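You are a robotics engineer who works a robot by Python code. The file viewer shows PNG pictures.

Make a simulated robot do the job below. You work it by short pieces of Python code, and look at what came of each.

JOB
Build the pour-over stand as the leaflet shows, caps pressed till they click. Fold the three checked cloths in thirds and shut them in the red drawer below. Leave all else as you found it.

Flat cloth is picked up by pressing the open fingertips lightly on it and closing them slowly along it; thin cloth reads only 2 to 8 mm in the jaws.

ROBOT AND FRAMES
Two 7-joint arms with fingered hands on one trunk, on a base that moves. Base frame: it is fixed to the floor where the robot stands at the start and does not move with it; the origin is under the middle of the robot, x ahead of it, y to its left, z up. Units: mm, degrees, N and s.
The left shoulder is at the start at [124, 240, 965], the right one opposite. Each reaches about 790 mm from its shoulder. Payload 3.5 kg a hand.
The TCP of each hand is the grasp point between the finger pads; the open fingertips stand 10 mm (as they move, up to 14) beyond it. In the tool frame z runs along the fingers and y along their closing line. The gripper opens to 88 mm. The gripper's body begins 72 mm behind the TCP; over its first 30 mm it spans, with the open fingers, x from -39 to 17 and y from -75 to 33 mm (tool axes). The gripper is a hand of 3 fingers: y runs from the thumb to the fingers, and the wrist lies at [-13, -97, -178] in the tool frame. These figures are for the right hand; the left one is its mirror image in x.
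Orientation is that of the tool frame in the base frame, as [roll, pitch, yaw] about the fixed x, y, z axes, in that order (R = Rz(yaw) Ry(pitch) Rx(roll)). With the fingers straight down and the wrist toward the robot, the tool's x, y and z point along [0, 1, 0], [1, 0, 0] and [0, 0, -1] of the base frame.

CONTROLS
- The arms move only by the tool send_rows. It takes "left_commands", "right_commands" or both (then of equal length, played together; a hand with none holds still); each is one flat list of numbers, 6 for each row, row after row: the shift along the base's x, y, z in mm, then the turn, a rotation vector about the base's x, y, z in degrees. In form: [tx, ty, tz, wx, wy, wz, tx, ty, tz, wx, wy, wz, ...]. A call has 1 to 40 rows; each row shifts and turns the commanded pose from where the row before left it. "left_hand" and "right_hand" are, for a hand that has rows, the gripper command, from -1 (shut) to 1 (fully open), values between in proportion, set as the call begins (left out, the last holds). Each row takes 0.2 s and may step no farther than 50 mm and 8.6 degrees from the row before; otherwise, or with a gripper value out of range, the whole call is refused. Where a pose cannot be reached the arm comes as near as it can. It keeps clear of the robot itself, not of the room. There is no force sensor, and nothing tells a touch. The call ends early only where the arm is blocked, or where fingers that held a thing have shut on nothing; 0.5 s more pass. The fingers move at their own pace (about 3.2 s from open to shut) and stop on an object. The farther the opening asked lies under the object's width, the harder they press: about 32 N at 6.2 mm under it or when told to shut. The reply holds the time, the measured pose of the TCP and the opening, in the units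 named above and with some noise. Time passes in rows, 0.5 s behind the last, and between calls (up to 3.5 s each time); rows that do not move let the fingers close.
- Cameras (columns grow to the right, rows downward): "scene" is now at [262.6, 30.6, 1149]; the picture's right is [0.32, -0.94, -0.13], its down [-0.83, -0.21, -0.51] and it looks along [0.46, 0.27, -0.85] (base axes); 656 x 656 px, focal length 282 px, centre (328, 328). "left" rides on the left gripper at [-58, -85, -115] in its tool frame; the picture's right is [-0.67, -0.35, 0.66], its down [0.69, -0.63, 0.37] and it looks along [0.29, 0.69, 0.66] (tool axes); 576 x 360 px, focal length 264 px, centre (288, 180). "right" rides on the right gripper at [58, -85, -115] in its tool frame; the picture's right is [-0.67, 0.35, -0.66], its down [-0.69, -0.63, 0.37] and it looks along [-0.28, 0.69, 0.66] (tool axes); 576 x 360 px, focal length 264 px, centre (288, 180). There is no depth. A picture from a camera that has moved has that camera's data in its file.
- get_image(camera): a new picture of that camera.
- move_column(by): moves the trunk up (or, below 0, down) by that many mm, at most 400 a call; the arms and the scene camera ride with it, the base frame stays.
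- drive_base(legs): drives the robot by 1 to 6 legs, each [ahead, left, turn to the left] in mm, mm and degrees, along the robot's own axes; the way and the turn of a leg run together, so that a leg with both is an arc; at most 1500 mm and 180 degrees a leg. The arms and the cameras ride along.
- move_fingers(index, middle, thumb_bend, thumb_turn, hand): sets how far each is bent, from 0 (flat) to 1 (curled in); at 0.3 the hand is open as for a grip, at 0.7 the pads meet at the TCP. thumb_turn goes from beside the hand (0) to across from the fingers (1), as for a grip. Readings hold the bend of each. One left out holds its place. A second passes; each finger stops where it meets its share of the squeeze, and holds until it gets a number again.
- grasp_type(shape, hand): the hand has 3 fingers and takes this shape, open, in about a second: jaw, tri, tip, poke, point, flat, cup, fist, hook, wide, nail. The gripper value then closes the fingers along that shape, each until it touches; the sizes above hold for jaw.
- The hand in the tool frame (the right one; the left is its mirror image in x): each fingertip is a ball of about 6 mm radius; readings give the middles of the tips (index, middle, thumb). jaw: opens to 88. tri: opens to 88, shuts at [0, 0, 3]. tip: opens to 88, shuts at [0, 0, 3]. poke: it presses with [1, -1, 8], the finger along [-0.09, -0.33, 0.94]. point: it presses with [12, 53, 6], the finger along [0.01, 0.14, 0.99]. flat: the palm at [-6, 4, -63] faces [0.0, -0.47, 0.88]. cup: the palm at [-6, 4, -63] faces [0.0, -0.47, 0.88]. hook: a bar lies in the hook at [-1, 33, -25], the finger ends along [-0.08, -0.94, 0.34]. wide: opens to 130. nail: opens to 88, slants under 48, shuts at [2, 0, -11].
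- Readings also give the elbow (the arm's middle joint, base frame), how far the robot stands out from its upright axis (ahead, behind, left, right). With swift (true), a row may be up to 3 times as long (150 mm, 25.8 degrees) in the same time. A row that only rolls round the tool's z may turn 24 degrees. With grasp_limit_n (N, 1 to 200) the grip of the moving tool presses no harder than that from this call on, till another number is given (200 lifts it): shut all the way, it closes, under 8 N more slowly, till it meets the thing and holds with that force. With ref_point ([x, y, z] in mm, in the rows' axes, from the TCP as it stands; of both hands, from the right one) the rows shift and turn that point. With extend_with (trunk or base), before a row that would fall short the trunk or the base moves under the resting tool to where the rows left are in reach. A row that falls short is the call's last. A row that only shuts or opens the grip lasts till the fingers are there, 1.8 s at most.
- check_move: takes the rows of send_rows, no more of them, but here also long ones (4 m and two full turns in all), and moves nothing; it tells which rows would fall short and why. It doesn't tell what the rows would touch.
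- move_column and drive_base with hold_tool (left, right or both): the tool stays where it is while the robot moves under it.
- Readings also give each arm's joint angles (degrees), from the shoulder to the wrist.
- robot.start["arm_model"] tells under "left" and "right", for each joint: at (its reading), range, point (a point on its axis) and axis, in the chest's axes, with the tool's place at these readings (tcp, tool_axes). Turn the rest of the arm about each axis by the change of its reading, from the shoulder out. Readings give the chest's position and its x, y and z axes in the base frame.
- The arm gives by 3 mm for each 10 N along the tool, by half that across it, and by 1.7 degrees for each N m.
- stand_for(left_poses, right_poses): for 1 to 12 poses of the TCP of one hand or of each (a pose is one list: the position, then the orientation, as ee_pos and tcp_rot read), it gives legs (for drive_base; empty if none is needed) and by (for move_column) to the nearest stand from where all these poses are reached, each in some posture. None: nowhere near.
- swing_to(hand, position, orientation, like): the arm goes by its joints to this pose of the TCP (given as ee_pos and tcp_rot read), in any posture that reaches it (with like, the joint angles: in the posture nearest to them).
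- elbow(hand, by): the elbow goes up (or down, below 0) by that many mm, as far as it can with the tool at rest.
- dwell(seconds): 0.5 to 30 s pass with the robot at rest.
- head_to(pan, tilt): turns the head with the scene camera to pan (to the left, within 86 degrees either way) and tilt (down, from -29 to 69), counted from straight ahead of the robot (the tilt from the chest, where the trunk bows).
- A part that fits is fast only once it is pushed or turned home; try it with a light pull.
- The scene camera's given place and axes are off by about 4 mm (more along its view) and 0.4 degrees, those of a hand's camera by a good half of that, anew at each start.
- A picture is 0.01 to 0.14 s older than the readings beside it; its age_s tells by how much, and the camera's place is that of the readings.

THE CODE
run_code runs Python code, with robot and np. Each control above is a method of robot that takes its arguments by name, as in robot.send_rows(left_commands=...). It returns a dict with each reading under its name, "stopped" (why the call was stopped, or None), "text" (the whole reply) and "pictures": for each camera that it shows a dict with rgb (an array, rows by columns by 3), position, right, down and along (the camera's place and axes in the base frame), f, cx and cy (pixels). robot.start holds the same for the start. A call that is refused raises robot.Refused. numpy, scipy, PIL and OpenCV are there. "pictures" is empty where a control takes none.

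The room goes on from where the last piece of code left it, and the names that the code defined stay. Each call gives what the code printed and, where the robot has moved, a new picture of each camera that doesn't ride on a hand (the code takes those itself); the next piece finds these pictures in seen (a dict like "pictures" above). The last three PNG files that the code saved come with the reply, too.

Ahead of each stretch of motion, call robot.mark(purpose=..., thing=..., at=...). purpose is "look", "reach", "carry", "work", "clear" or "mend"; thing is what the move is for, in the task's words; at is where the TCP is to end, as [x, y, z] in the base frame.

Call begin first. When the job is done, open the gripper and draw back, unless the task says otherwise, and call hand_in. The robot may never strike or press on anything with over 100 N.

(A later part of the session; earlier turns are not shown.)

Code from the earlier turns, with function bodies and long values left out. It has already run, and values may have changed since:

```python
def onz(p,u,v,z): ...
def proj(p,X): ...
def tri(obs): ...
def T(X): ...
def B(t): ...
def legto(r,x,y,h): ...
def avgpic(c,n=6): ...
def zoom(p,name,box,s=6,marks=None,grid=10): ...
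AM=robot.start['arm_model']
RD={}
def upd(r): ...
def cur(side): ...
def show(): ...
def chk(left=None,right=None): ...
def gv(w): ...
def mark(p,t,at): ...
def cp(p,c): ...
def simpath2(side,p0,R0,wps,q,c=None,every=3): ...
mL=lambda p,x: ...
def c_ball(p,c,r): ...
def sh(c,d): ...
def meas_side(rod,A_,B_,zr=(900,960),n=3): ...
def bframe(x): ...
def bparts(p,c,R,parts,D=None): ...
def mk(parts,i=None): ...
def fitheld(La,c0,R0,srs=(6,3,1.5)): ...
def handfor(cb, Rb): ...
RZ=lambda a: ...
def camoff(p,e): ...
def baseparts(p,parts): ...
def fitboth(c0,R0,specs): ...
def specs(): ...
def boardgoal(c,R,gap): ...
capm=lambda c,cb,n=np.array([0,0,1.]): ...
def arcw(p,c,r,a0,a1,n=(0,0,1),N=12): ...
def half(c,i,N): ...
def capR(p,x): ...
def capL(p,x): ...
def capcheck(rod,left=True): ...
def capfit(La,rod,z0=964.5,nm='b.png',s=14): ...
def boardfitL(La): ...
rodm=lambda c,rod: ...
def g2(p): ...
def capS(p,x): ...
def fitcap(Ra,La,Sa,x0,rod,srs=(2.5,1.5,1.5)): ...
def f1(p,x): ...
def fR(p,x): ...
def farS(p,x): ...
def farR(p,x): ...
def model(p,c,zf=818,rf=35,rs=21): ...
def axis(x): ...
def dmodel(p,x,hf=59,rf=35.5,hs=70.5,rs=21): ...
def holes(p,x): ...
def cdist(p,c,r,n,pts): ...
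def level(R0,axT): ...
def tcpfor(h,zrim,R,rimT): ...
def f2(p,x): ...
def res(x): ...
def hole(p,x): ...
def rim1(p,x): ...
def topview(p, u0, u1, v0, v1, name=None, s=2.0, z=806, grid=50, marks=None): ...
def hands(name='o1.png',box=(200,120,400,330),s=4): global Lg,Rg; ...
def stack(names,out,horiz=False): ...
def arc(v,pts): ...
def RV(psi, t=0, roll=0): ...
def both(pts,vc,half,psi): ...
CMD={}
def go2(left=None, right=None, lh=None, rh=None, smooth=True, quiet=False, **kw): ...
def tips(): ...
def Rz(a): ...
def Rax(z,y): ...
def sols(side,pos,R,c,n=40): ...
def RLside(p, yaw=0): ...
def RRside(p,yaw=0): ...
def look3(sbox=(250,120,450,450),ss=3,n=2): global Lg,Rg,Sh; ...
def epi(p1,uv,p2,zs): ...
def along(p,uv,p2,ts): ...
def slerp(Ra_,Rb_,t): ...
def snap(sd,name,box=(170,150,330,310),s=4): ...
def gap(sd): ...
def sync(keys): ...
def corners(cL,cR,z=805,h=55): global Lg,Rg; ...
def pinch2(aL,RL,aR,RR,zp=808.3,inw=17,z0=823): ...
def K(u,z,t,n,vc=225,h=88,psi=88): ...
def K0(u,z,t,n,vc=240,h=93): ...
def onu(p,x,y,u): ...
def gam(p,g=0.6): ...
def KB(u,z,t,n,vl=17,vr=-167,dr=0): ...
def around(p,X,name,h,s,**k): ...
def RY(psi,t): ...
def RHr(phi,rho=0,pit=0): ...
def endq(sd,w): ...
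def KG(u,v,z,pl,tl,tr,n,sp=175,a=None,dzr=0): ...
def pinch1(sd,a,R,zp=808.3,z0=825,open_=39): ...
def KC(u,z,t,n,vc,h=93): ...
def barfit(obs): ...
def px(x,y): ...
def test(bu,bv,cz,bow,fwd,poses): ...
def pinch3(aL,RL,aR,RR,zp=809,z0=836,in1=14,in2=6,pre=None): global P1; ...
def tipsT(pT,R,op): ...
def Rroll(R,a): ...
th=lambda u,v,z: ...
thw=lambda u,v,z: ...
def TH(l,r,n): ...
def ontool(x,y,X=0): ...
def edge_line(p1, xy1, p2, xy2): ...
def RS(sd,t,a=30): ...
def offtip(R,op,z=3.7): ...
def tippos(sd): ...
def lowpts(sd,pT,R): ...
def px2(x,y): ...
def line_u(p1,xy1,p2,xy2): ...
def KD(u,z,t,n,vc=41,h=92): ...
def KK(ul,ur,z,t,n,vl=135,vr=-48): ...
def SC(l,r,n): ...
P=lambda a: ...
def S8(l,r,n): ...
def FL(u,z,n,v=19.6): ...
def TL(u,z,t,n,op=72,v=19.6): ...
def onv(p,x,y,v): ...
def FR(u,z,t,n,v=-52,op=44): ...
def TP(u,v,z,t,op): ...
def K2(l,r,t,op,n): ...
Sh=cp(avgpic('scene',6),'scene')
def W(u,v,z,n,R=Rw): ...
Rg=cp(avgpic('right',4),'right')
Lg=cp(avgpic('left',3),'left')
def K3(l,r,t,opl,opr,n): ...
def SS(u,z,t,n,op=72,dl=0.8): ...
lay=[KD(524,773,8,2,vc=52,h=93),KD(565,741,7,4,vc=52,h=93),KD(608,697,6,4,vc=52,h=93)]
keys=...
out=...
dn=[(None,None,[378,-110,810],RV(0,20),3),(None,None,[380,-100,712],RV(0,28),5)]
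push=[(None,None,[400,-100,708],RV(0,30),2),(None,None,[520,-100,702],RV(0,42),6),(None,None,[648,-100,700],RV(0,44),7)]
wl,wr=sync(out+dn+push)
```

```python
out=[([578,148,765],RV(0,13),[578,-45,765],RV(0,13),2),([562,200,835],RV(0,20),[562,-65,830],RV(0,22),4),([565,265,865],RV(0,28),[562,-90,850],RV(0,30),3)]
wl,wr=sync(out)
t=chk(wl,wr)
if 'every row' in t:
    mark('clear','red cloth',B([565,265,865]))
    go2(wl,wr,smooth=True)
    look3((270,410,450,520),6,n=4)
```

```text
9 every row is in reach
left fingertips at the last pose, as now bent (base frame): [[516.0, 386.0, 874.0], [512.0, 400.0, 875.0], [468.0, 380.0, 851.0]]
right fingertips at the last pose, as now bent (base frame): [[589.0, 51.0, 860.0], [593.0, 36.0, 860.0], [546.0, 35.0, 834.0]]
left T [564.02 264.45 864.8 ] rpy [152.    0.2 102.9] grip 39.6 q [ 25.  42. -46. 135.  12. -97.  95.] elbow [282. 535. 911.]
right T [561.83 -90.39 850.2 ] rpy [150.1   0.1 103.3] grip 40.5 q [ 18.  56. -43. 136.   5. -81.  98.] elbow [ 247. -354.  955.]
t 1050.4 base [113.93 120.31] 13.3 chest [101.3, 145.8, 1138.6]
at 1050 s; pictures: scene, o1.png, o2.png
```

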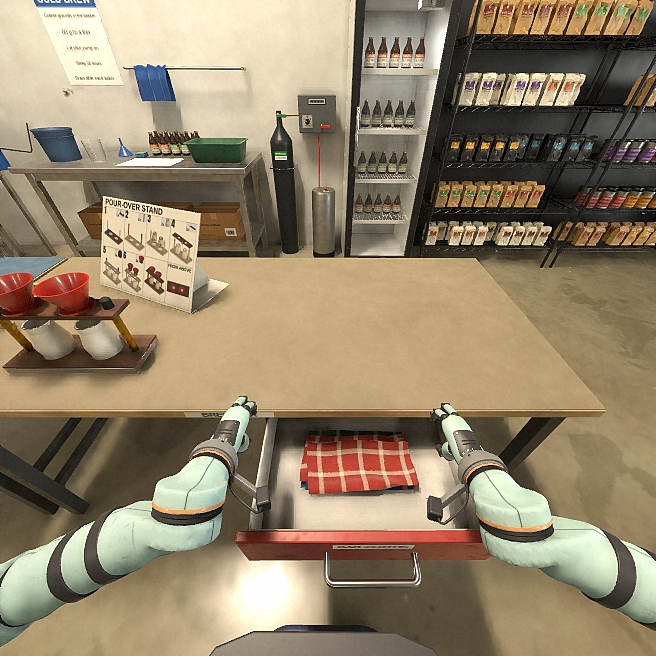

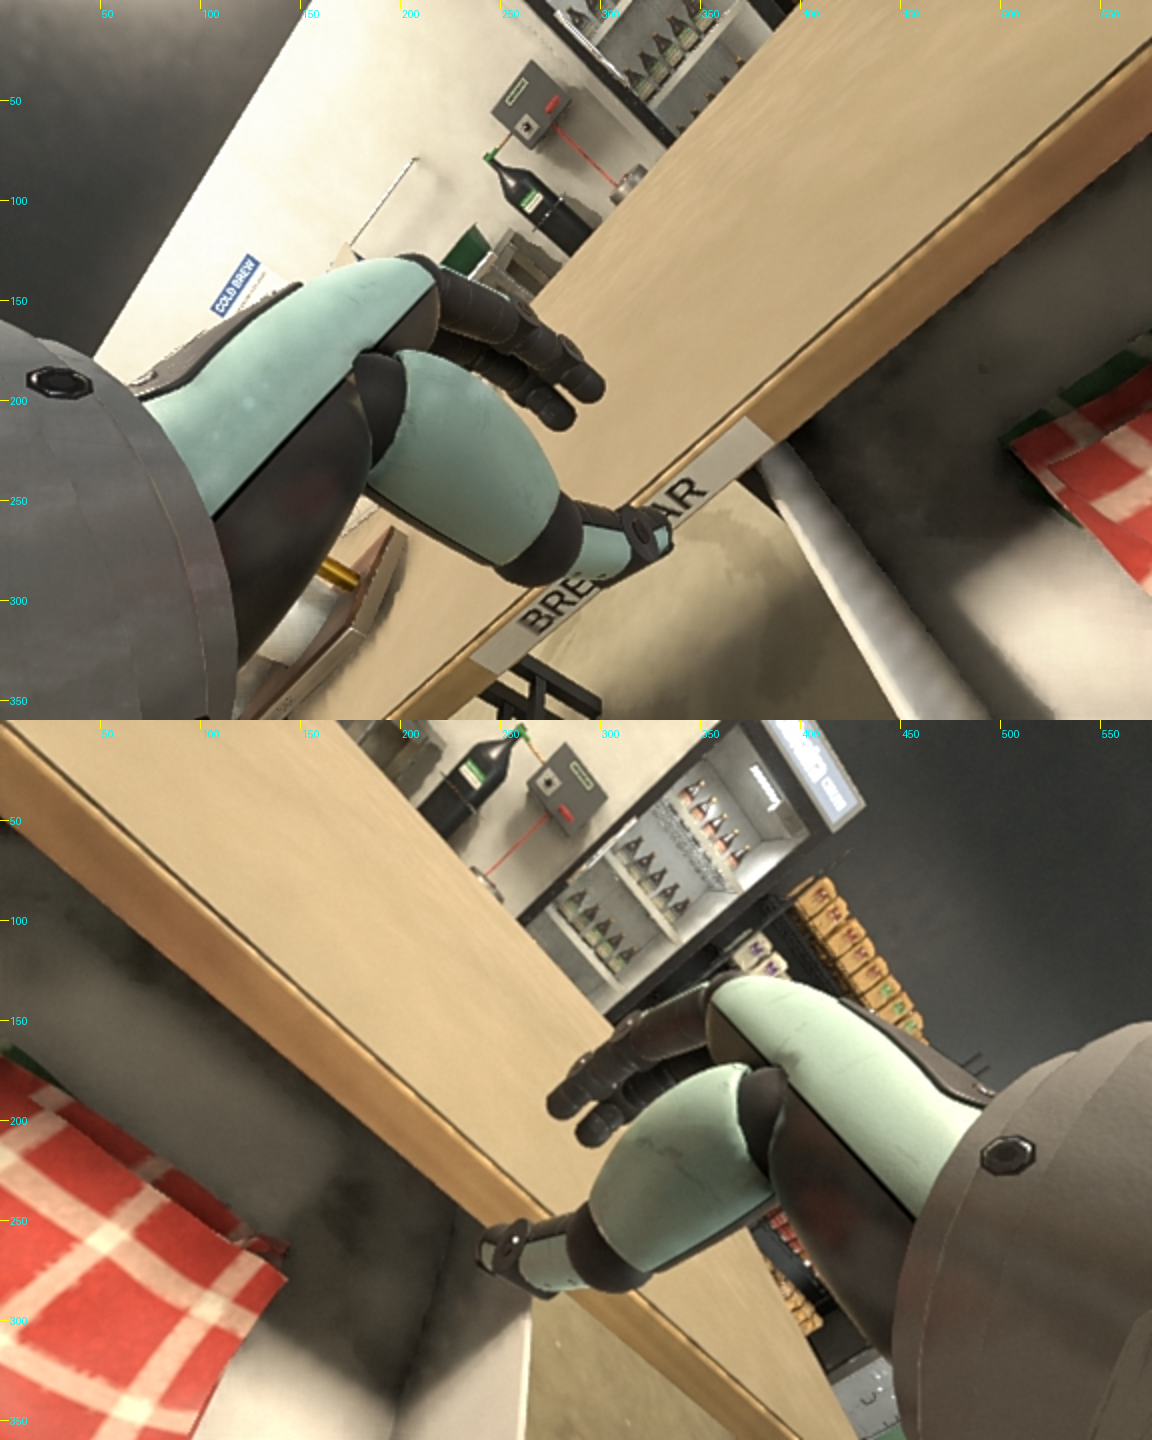

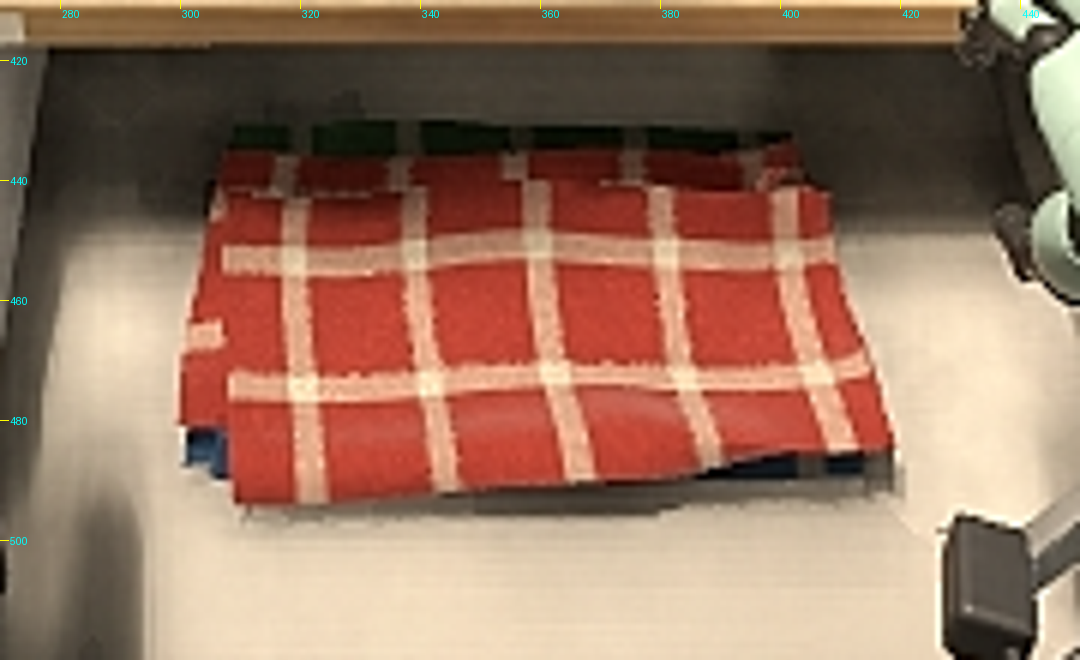

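```python
for nm,r,s in [('flapcorner',(143,280),(408.3,442)),('x1',(62,261),(381.5,451.5)),('x2',(113,297),(402,452)),('x3',(70,342),(406.5,472)),('x4',(3,300),(384,473)),('crease',(143,265),(402.5,434.5))]:
    X,e=tri([(Rg,*r),(Sh,*s)]);print(nm,T(X).round(0),e)
X,e=tri([(Lg,505,222),(Sh,307,435.5)]);print('leftcrease',T(X).round(0),e)
for nm,xy in dict(nl=(309,493.5),nr=(419,484),nm=(366,490),fl=(307,435.5),fr=(402.5,434.5),flapl=(307,443),flapr=(408,442),inner=(300,481)).items():
    print(nm,T(onz(Sh,*xy,685)).round(0))
topview(Sh,470,690,-120,230,'o1.png',s=3.5,z=685,grid=20)
```

```text
flapcorner [623. -75. 697.] [[-0.3, -0.0], [0.1, -0.0]]
x1 [613. -14. 673.] [[-3.8, 0.6], [0.7, -0.8]]
x2 [611. -64. 673.] [[-3.8, -0.0], [1.0, -0.6]]
x3 [557. -59. 688.] [[-2.0, 0.6], [0.3, -0.4]]
x4 [558. -10. 686.] [[-7.5, 2.7], [0.6, -1.4]]
crease [649. -69. 684.] [[-0.6, -0.1], [0.2, -0.1]]
leftcrease [638. 170. 698.] [[0.7, 0.0], [-0.1, -0.1]]
nl [512. 159. 685.]
nr [532. -82. 685.]
nm [520.  36. 685.]
fl [644. 171. 685.]
fr [648. -68. 685.]
flapl [625. 170. 685.]
flapr [629. -78. 685.]
inner [537. 180. 685.]
at 1050 s; pictures: o1.png
```

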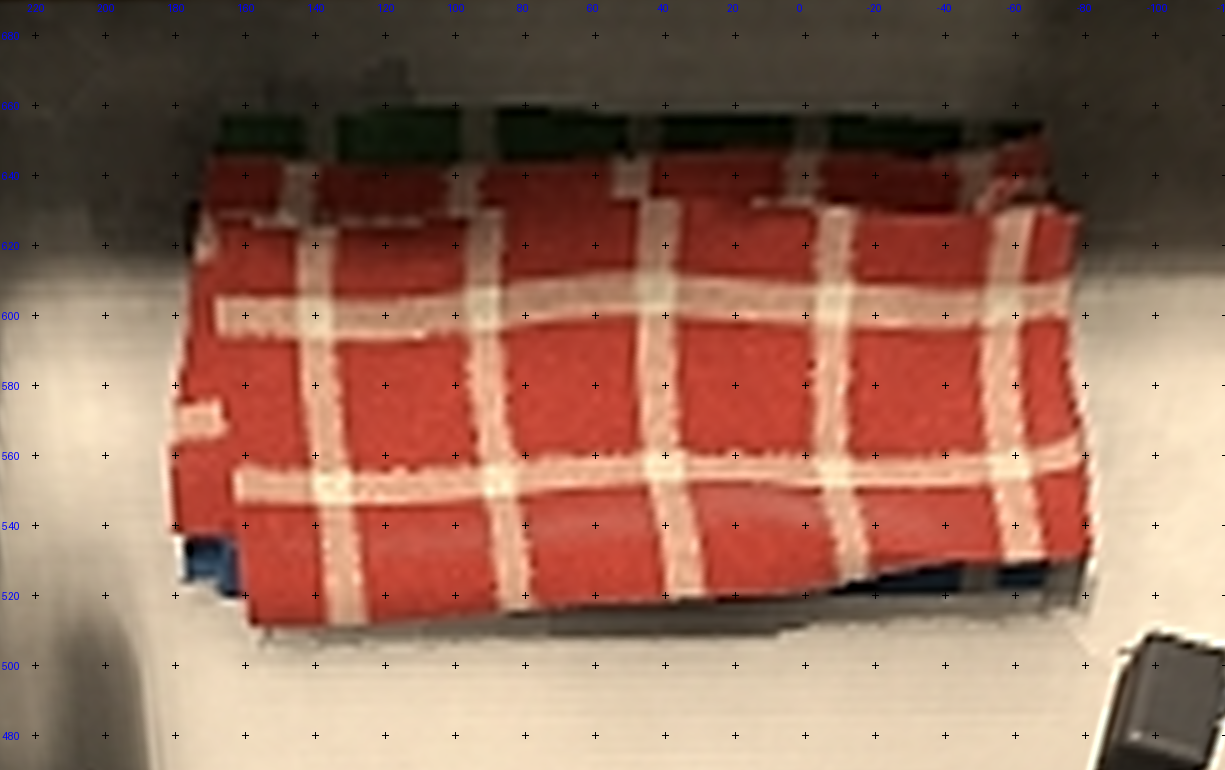

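```python
Sa=cp(avgpic('scene',4),'scene')
g=B([-15,180,0]);leg=legto(RD,g[0],g[1],13.1);print(leg)
mark('reach','red drawer',B([433,-30,850]))
r=upd(robot.drive_base(legs=[leg]));CMD.clear();print(r['stopped']);show()
Sh=cp(avgpic('scene',4),'scene')
zoom(Sa,'a.png',(310,530,440,600),8);zoom(Sh,'b.png',(330,470,460,560),8);stack(['a.png','b.png'],'o1.png')
```

```text
[-128.82861204986727, 59.91712090694025, -0.20000000000000107]
None
left T [434.98 324.56 865.2 ] rpy [152.    0.1 102.8] grip 39.6 q [ 25.  42. -46. 135.  12. -97.  95.] elbow [153. 595. 911.]
right T [431.64 -30.42 850.1 ] rpy [150.1   0.1 103.2] grip 40.5 q [ 18.  56. -43. 136.   5. -81.  98.] elbow [ 116. -294.  955.]
t 1052.3 base [-17.69 180.3 ] 13.2 chest [-39.2, 175.2, 1138.7]
at 1052 s; pictures: scene, o1.png
```

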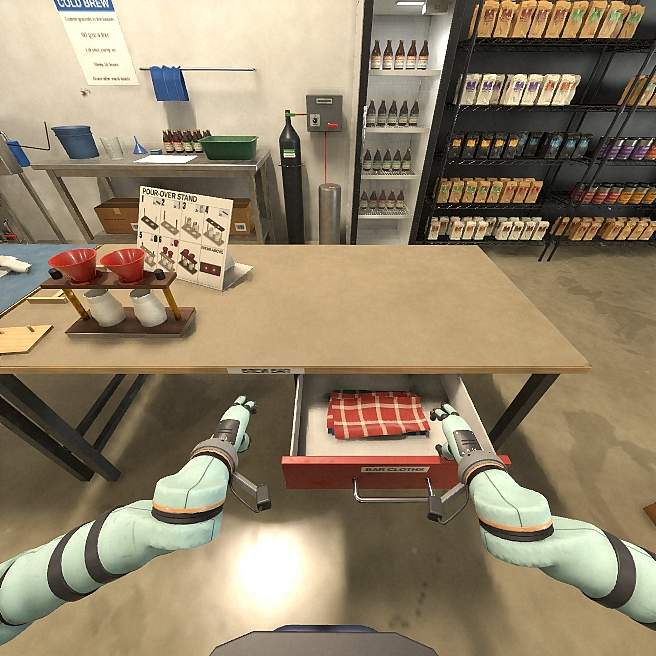

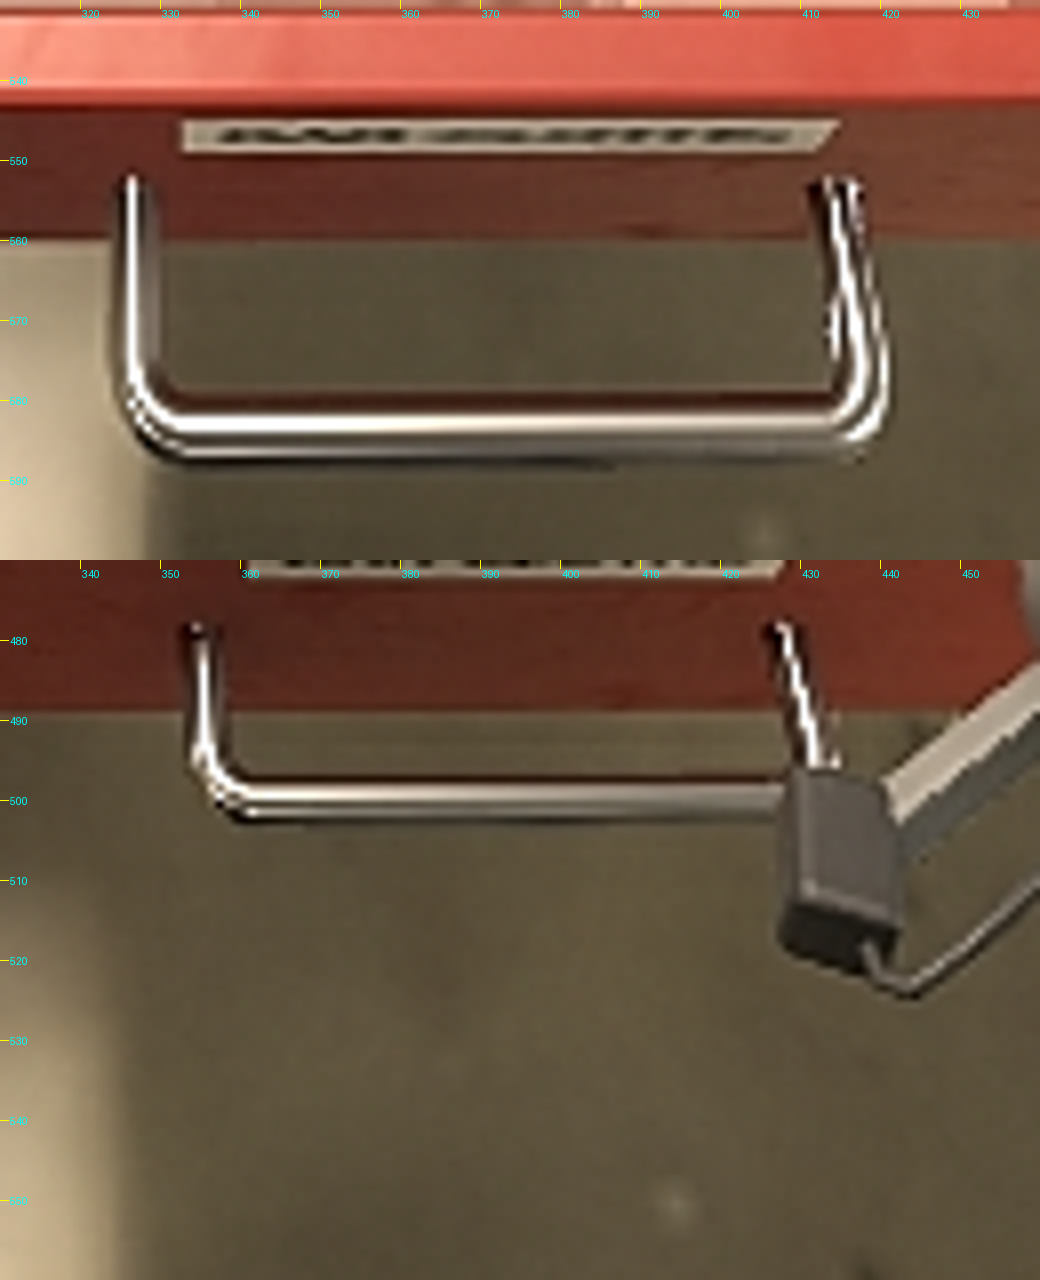

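```python
X,e=tri([(Sa,328.5,581),(Sh,357,498.5)]);print(T(X).round(1),e)
print(T(onz(Sa,370,583,697.5)).round(1),T(onz(Sh,390,499.8,697.5)).round(1),T(onz(Sh,355,479,697.5)).round(1),T(onz(Sh,428,479,697.5)).round(1))
print(T(onz(Sh,330,366.5,801.5)).round(1))
Rd=RV(0,42)
pre=[(None,None,[385,-22,825],RV(0,32),3),(None,None,[345,-5,770],RV(0,36),3),(None,None,[343,5,722],Rd,3)]
grip=[(None,None,[370,5,691],Rd,3)]
push=[(None,None,[617,5,691],Rd,10)]
wl,wr=sync(pre+grip+push)
t=chk(None,wr)
simpath2('right',*cur('right'),wr,np.array(RD['right_joint angles']),every=2)
```

```text
[371.  116.9 690.1] [[-0.2, -0.1], [0.1, 0.1]]
[367.6  45.1 697.5] [366.5  49.7 697.5] [407.  119.4 697.5] [407.7 -39.9 697.5]
[639.7 174.1 801.5]
22 every row is in reach
right fingertips at the last pose, as now bent (base frame): [[619.0, 154.0, 707.0], [623.0, 140.0, 707.0], [582.0, 140.0, 671.0]]
0 [432. -30. 850.] [ 19.  56. -43. 135.   5. -81.  98.] 0.0 elb [ 117. -293.  953.] wr [259. -43. 956.]
2 [401. -25. 833.] [ 13.  55. -46. 137.  -4. -81. 101.] 0.0 elb [  91. -292.  943.] wr [225. -38. 935.]
4 [372. -16. 807.] [  8.  53. -52. 135. -17. -80. 105.] 0.0 elb [  66. -285.  931.] wr [193. -29. 902.]
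6 [345.  -5. 770.] [  5.  49. -58. 129. -32. -78. 112.] 0.0 elb [  44. -273.  916.] wr [162. -18. 857.]
8 [344.   2. 738.] [  5.  46. -61. 120. -43. -77. 120.] 0.0 elb [  40. -258.  903.] wr [155. -11. 812.]
10 [352.   5. 712.] [  6.  43. -63. 112. -49. -75. 126.] 0.0 elb [  46. -245.  893.] wr [161.  -8. 779.]
12 [370.   5. 691.] [  9.  40. -63. 105. -50. -73. 128.] 0.0 elb [  59. -236.  886.] wr [179.  -8. 758.]
14 [419.   5. 691.] [ 15.  39. -61. 100. -46. -69. 127.] 0.0 elb [  92. -227.  885.] wr [228.  -8. 758.]
16 [469.   5. 691.] [ 21.  37. -60.  93. -43. -65. 126.] 0.0 elb [ 126. -216.  886.] wr [278.  -8. 758.]
18 [518.   5. 691.] [ 27.  35. -59.  85. -42. -60. 127.] 0.0 elb [ 160. -200.  891.] wr [327.  -8. 758.]
20 [568.   5. 691.] [ 34.  32. -59.  75. -42. -55. 128.] 0.0 elb [ 194. -180.  898.] wr [377.  -8. 758.]
22 [617.   5. 691.] [ 41.  28. -60.  61. -44. -49. 132.] 0.0 elb [ 228. -152.  909.] wr [426.  -8. 758.]
at 1052 s; pictures: scene
```

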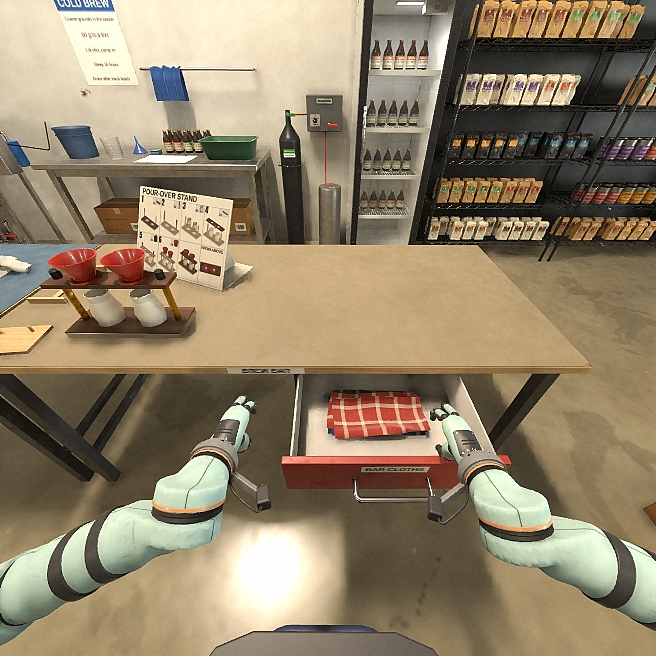

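```python
wl,wr=sync(pre)
mark('reach','red drawer',B([370,5,691]))
go2(None,wr,smooth=True)
Rg=cp(avgpic('right',3),'right');Sh=cp(avgpic('scene',3),'scene')
mk=[proj(Rg,B([366,v,697.5])) for v in range(-20,111,10)]
zoom(gam(Rg,0.7),'o1.png',(0,0,576,360),2,grid=50,marks=mk)
```

```text
left T [434.91 324.68 865.4 ] rpy [152.    0.1 102.8] grip 39.6 q [ 25.  42. -46. 135.  12. -97.  95.] elbow [153. 595. 911.]
right T [342.42   5.33 722.7 ] rpy [137.8   0.1 103.1] grip 40.5 q [  3.  43. -61. 115. -50. -75. 123.] elbow [  32. -247.  896.]
t 1054.9 base [-17.5  180.26] 13.2 chest [-39.7, 175.3, 1138.8]
at 1055 s; pictures: scene, o1.png
```

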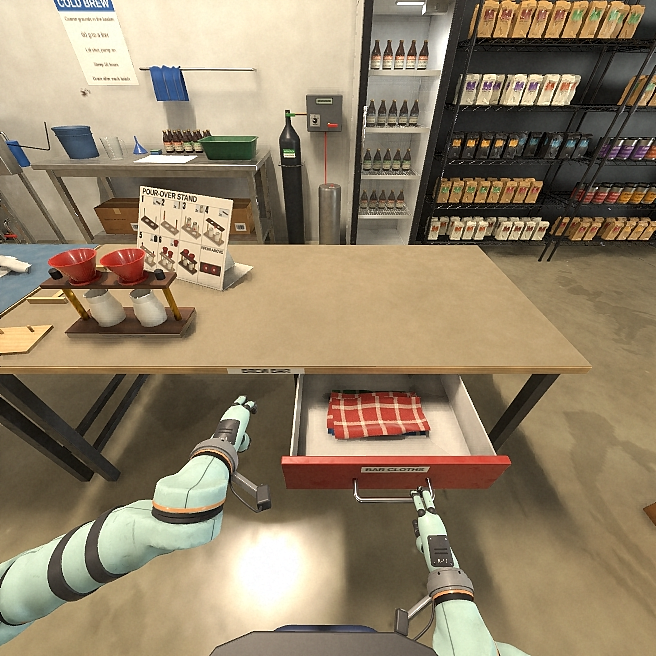

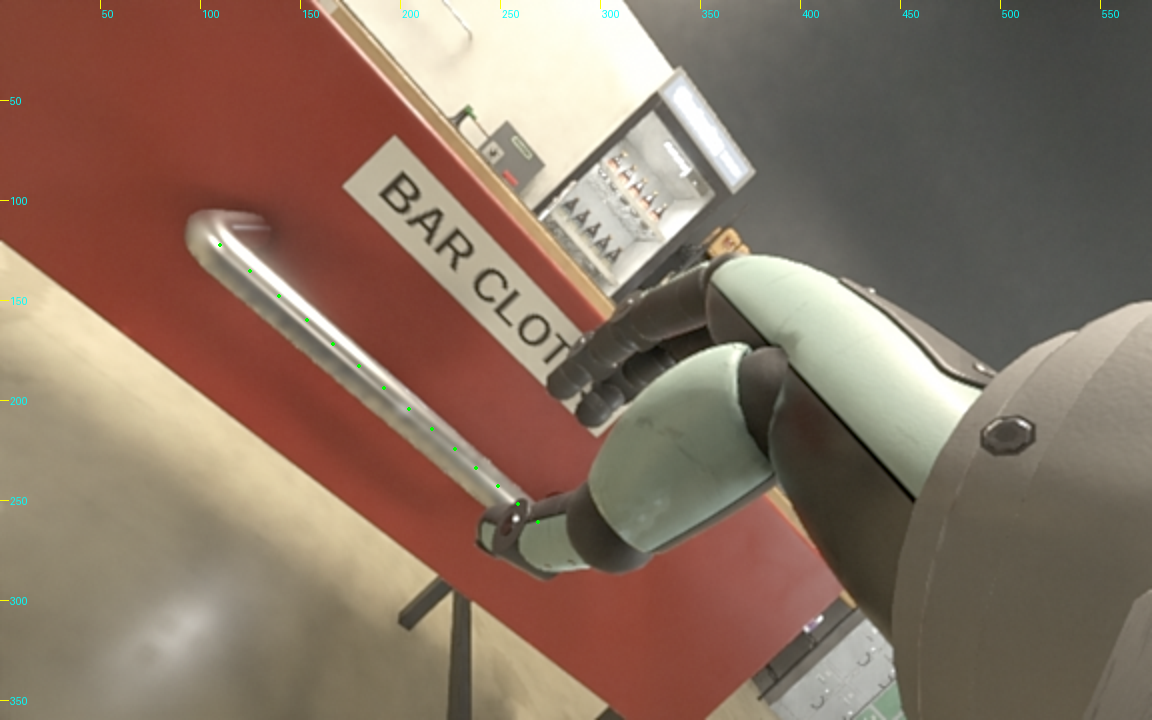

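```python
wl,wr=sync([(None,None,[371,5,692],Rd,3)])
go2(None,wr,smooth=False,quiet=True)
r=upd(robot.send_rows(right_commands=[0.]*6,right_hand=-1,grasp_limit_n=20));tips();print(T(cur('right')[0]),RD['right_grip_width'])
mark('work','red drawer',B([617,5,692]))
wl,wr=sync([(None,None,[385,5,692],Rd,2),(None,None,[585,5,692],Rd,9),(None,None,[608,5,692],Rd,3)])
go2(None,wr,smooth=True);tips()
look3((290,350,520,450),5)
```

```text
left gap 53.8 [[-5.8, 26.5, 3.8], [9.3, 26.4, 2.9], [0.0, -27.3, 1.3]]
right gap 11.4 [[6.1, 4.9, 1.8], [-8.2, 5.8, 2.1], [1.4, -6.1, 1.9]]
[371.95   4.72 690.3 ] 1.6
left T [435.36 324.88 865.1 ] rpy [152.    0.2 102.8] grip 39.6 q [ 25.  42. -46. 135.  12. -97.  95.] elbow [152. 595. 911.]
right T [606.97   6.5  688.3 ] rpy [137.9   0.1 103. ] grip 0.2 q [ 38.  28. -58.  65. -45. -50. 130.] elbow [ 217. -158.  903.]
t 1061.9 base [-17.5  180.26] 13.2 chest [-37.3, 176.1, 1138.5]
left gap 53.8 [[-5.8, 26.5, 3.8], [9.3, 26.4, 2.9], [0.0, -27.3, 1.3]]
right gap 8.1 [[5.3, 2.5, 2.9], [-9.1, 1.6, 1.1], [1.4, -6.1, 1.9]]
at 1062 s; pictures: scene, o1.png, o2.png
```

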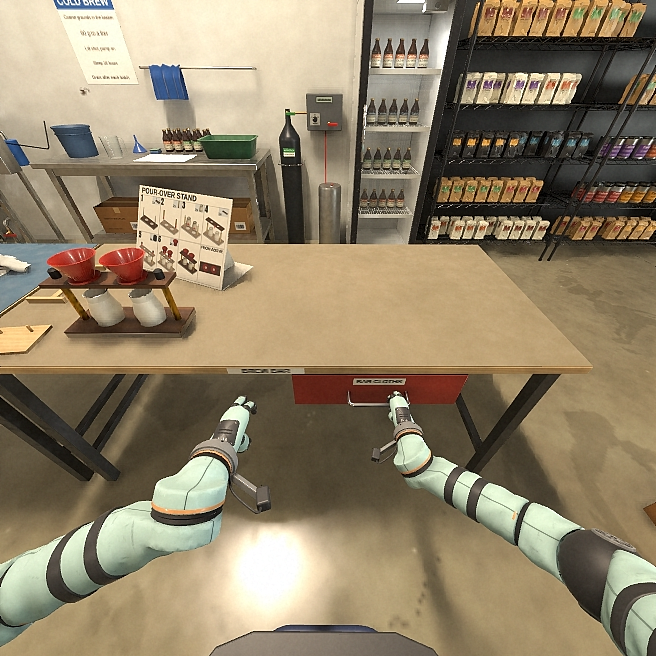

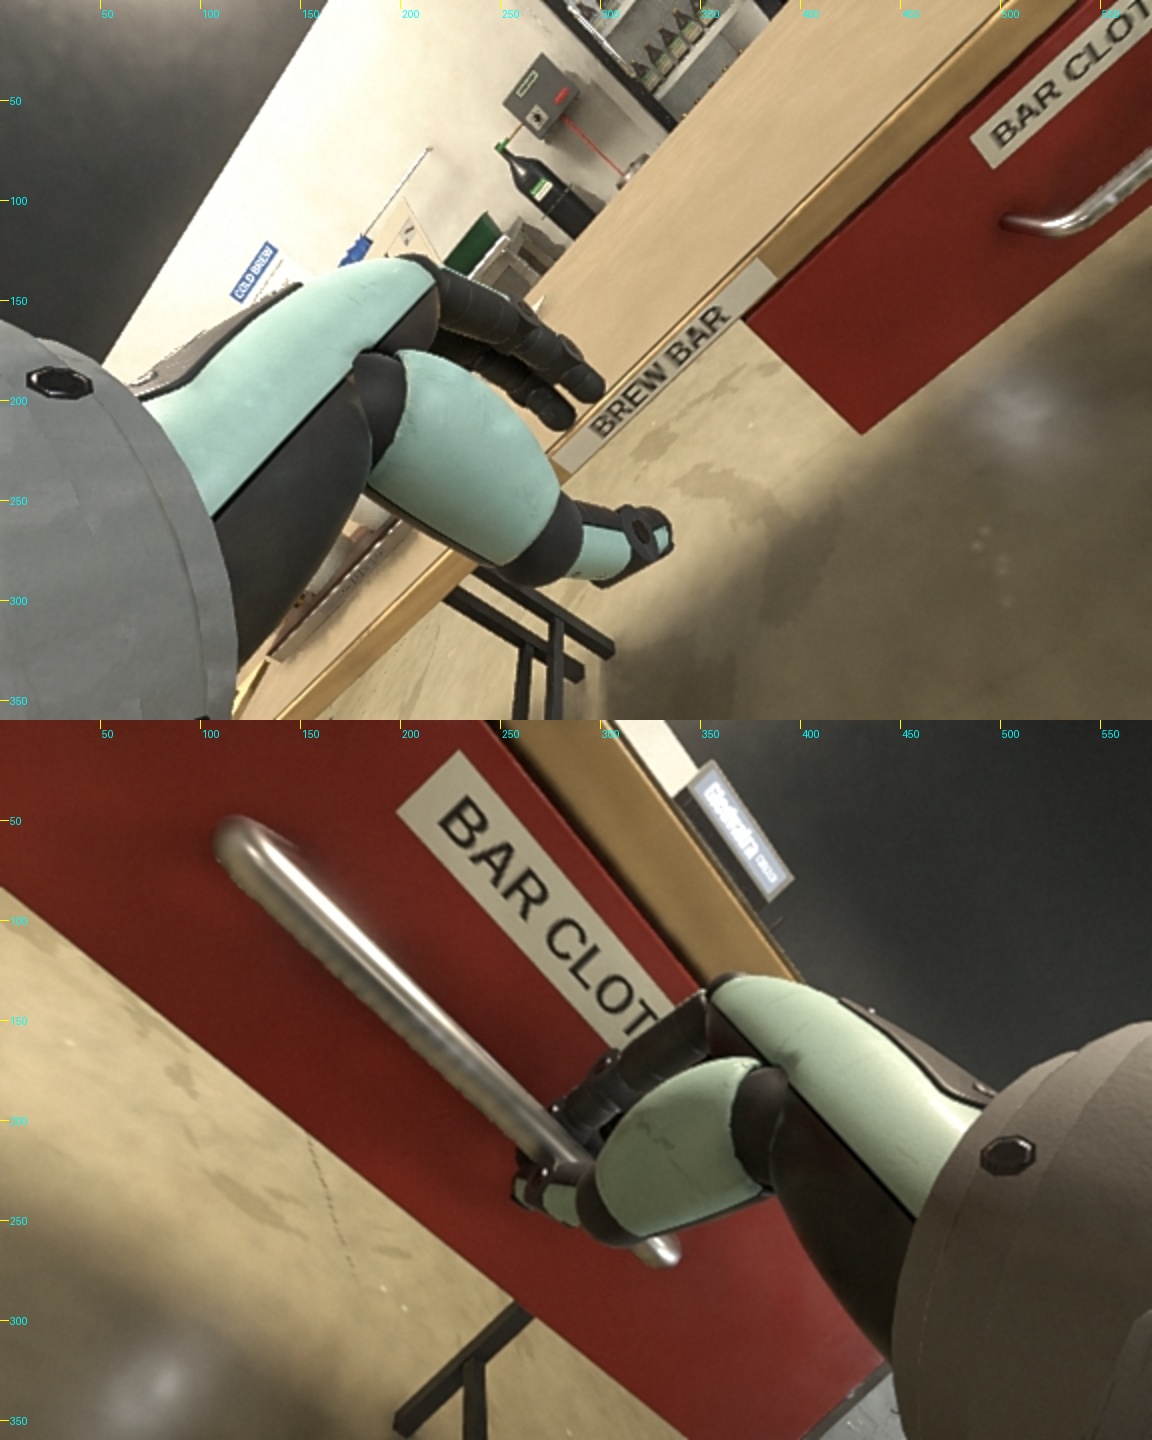

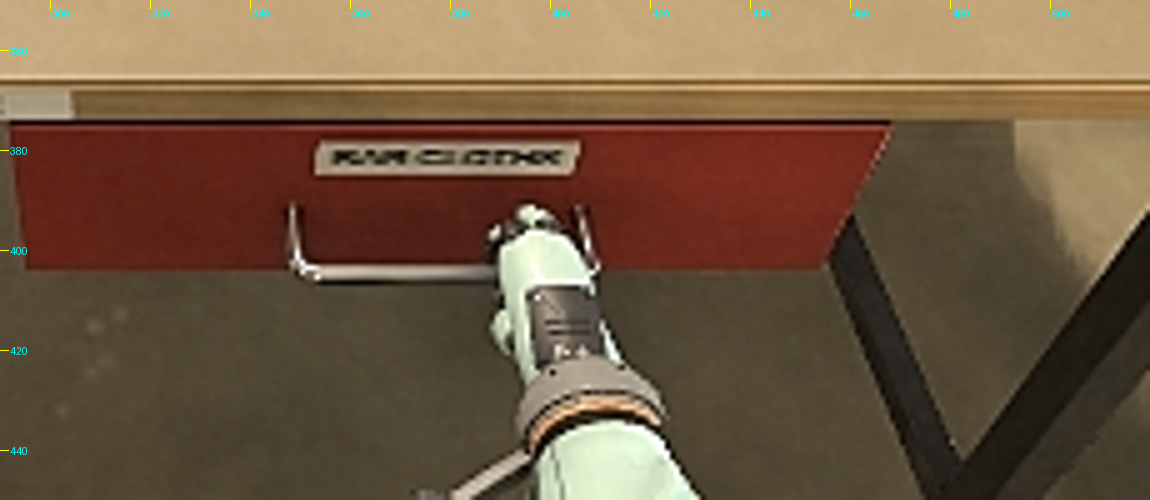

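```python
print('bar now',T(onz(Sh,375,404.6,697.5)).round(1),'panel bottom',T(onz(Sh,330,403.8,630)).round(1))
X,e=tri([(Sh,350.5,403),(Rg,120,63),(Lg,528,111)]);print(T(X).round(1),e)
X,e=tri([(Sh,295,403.8),(Lg,431,217)]);print('corner',T(X).round(1),e)
X,e=tri([(Sh,353.5,378),(Rg,229,15),(Lg,485,68)]);print('label',T(X).round(1),e)
S0=robot.start['pictures']['scene']
mk=[proj(S0,B([611.5,v,697.5])) for v in range(-30,121,15)]
print(np.array(mk).round(0)[[0,-1]])
c=np.mean(mk,0).astype(int);box=(max(0,c[0]-110),max(0,c[1]-70),min(656,c[0]+110),min(656,c[1]+70))
zoom(S0,'o1.png',tuple(int(b) for b in box),5,marks=mk,grid=20)
```

```text
bar now [597.5  52.8 697.5] panel bottom [645.6 173.1 630. ]
[605.7 118.4 696.3] [[-0.1, -0.9], [2.5, -1.8], [3.0, 1.7]]
corner [635.6 274.9 643.6] [[0.1, 0.0], [-0.2, 0.1]]
label [641.4 110.8 755.8] [[0.2, -0.3], [0.2, -1.1], [0.6, 0.8]]
[[373. 294.]
 [300. 294.]]
at 1062 s; pictures: o1.png
```

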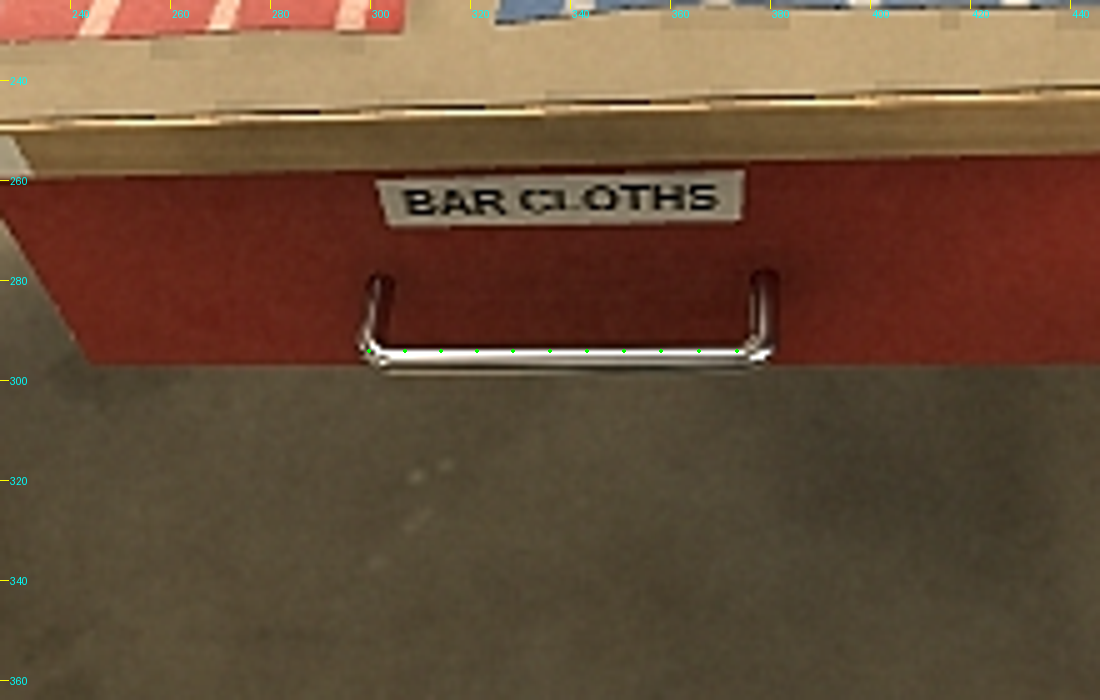

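```python
wl,wr=sync([(None,None,[623,5.5,691],Rd,5)])
go2(None,wr,smooth=False);tips()
Sh=cp(avgpic('scene',4),'scene');Lg=cp(avgpic('left',3),'left');Rg=cp(avgpic('right',3),'right')
zoom(Sh,'o1.png',(280,360,480,420),6,grid=10)
zoom(gam(Lg,0.7),'o2.png',(356,0,576,240),4,grid=20)
```

```text
left T [434.88 324.99 865.2 ] rpy [152.    0.2 102.8] grip 39.6 q [ 25.  42. -46. 135.  12. -97.  95.] elbow [152. 595. 911.]
right T [620.85   6.14 687.3 ] rpy [137.9   0.1 103. ] grip 0.0 q [ 40.  27. -58.  61. -46. -48. 132.] elbow [ 226. -148.  906.]
t 1063.2 base [-17.6  180.28] 13.2 chest [-37.8, 176.1, 1138.5]
left gap 53.8 [[-5.8, 26.5, 3.8], [9.3, 26.4, 2.9], [0.0, -27.3, 1.3]]
right gap 6.4 [[5.9, 1.6, 2.0], [-9.3, 1.2, -0.6], [0.8, -5.0, 2.8]]
at 1063 s; pictures: scene, o1.png, o2.png
```

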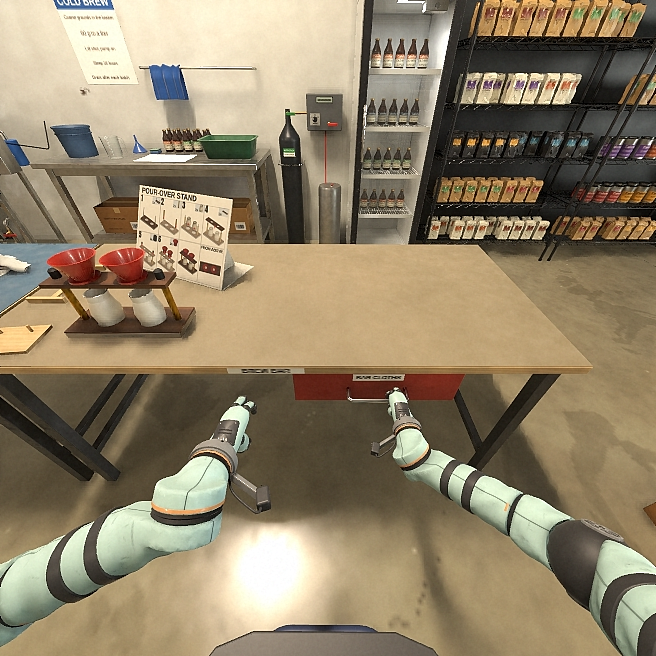

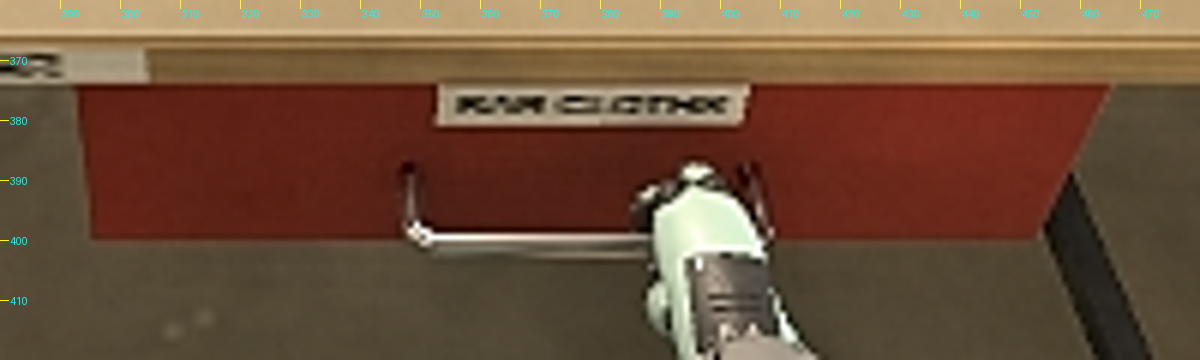

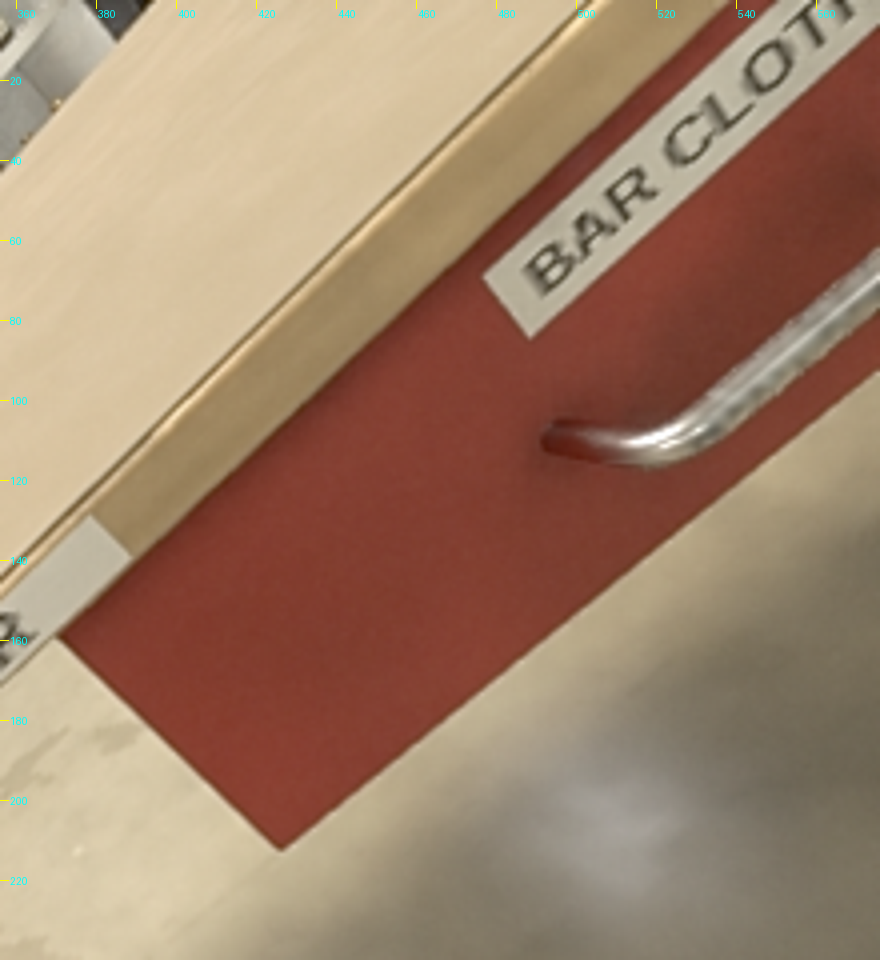

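```python
print('bar now',T(onz(Sh,370,400.7,697.5)).round(1))
X,e=tri([(Sh,295.2,399.8),(Lg,426.3,212.6)]);print('corner now',T(X).round(1),e)
X2,e=tri([(Sh,352.8,380.9),(Lg,488.4,84.6)]);print('label lower left now',T(X2).round(1),e)
print('start: corner',T(onz(S0,244,296.8,X[2])).round(1),'label',T(onz(S0,304,269.2,X2[2])).round(1),'bar',T(onz(S0,340,296,697.5)).round(1))
print('table lower edge start',T(onz(S0,340,257.2,773)).round(1),'now',T(onz(Sh,370,374,773)).round(1))
print('table top edge start',T(onz(S0,340,245,801.5)).round(1),'now',T(onz(Sh,370,366.5,801.5)).round(1))
```

```text
bar now [609.4  64.8 697.5]
corner now [649.3 275.4 643.1] [[0.2, 0.1], [-0.4, 0.1]]
label lower left now [651.2 112.1 731.1] [[-0.4, -0.3], [1.5, -0.4]]
start: corner [646.3 273.6 643.1] label [649.3 109.8 731.1] bar [607.1  36.4 697.5]
table lower edge start [638.6  31.9 773. ] now [639.4  69.1 773. ]
table top edge start [639.4  29.4 801.5] now [640.2  71.8 801.5]
at 1063 s; pictures: none, as the robot has not moved
```

```python
mark('clear','red drawer',B([480,-30,810]))
wl,wr=sync([(None,None,[619,5.5,691],Rd,2),(None,None,[617.5,5.5,691.5],Rd,4),(None,None,[590,5.5,722],Rd,3)])
go2(None,wr,rh=gv(36),smooth=False,quiet=True)
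wl,wr=sync([([435,325,865],None,[545,-5,765],RV(0,38),3),([435,325,865],None,[480,-30,810],RV(0,32),4)])
go2(wl,wr,lh=1,rh=1,smooth=True)
Sh=cp(avgpic('scene',6),'scene');Lg=cp(avgpic('left',3),'left');Rg=cp(avgpic('right',3),'right')
zoom(Sh,'o1.png',(280,360,480,420),6,grid=10)
zoom(Sh,'o2.png',(0,170,270,370),5,grid=20)
print('bar now',T(onz(Sh,370,400.7,697.5)).round(1))
```

```text
left T [435.08 324.53 864.9 ] rpy [152.    0.1 102.8] grip 86.9 q [ 25.  42. -46. 135.  12. -97.  95.] elbow [153. 595. 912.]
right T [479.13 -30.18 810.3 ] rpy [148.   -0.1 103.4] grip 85.1 q [ 24.  54. -49. 121.  -4. -72. 102.] elbow [ 142. -281.  951.]
t 1067.7 base [-17.5  180.26] 13.2 chest [-38.9, 175.3, 1139.0]
bar now [610.   64.3 697.5]
at 1068 s; pictures: scene, o1.png, o2.png
```

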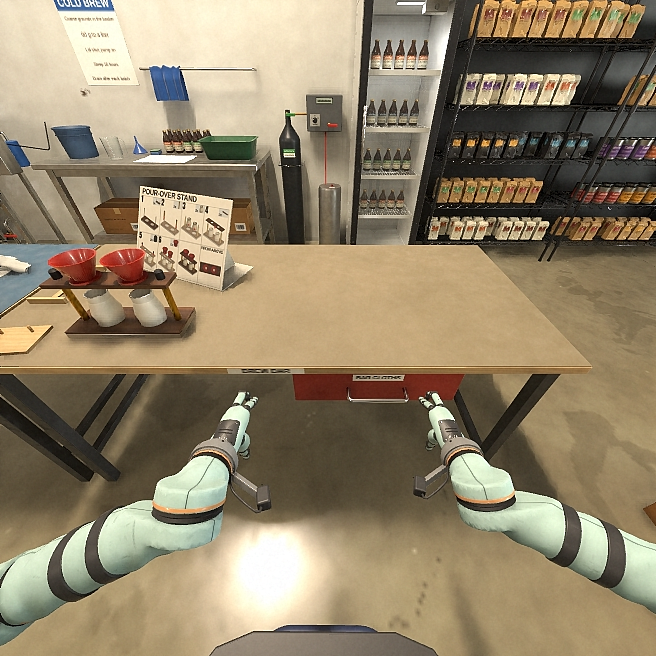

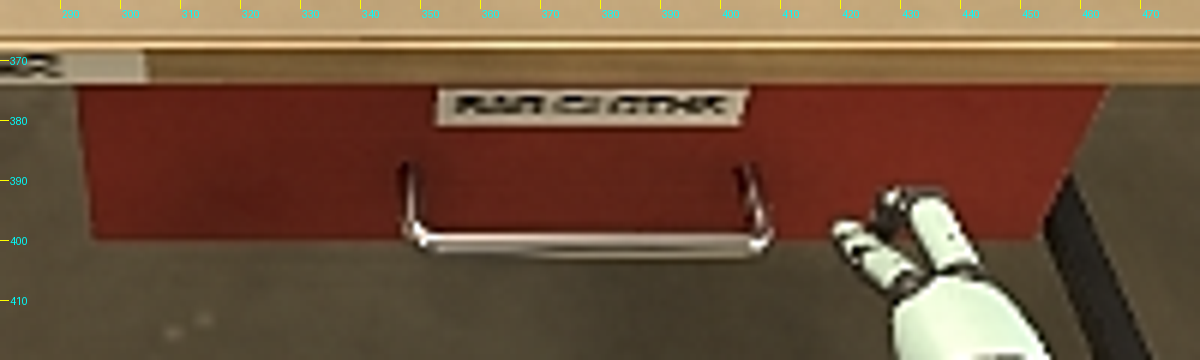

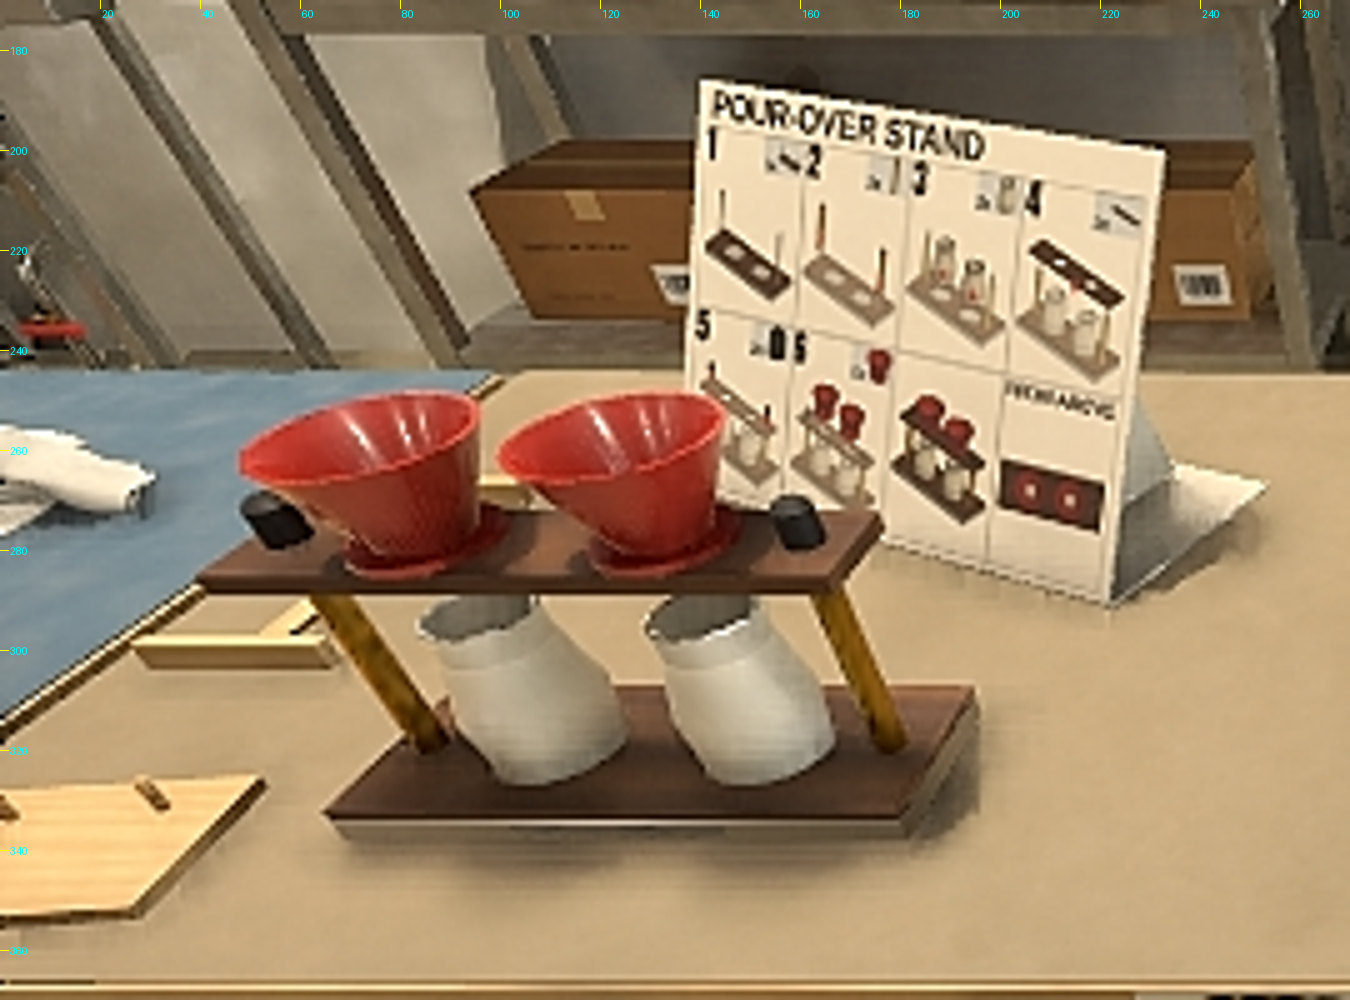

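Request:
hand_in()

```text
Handed in.
```

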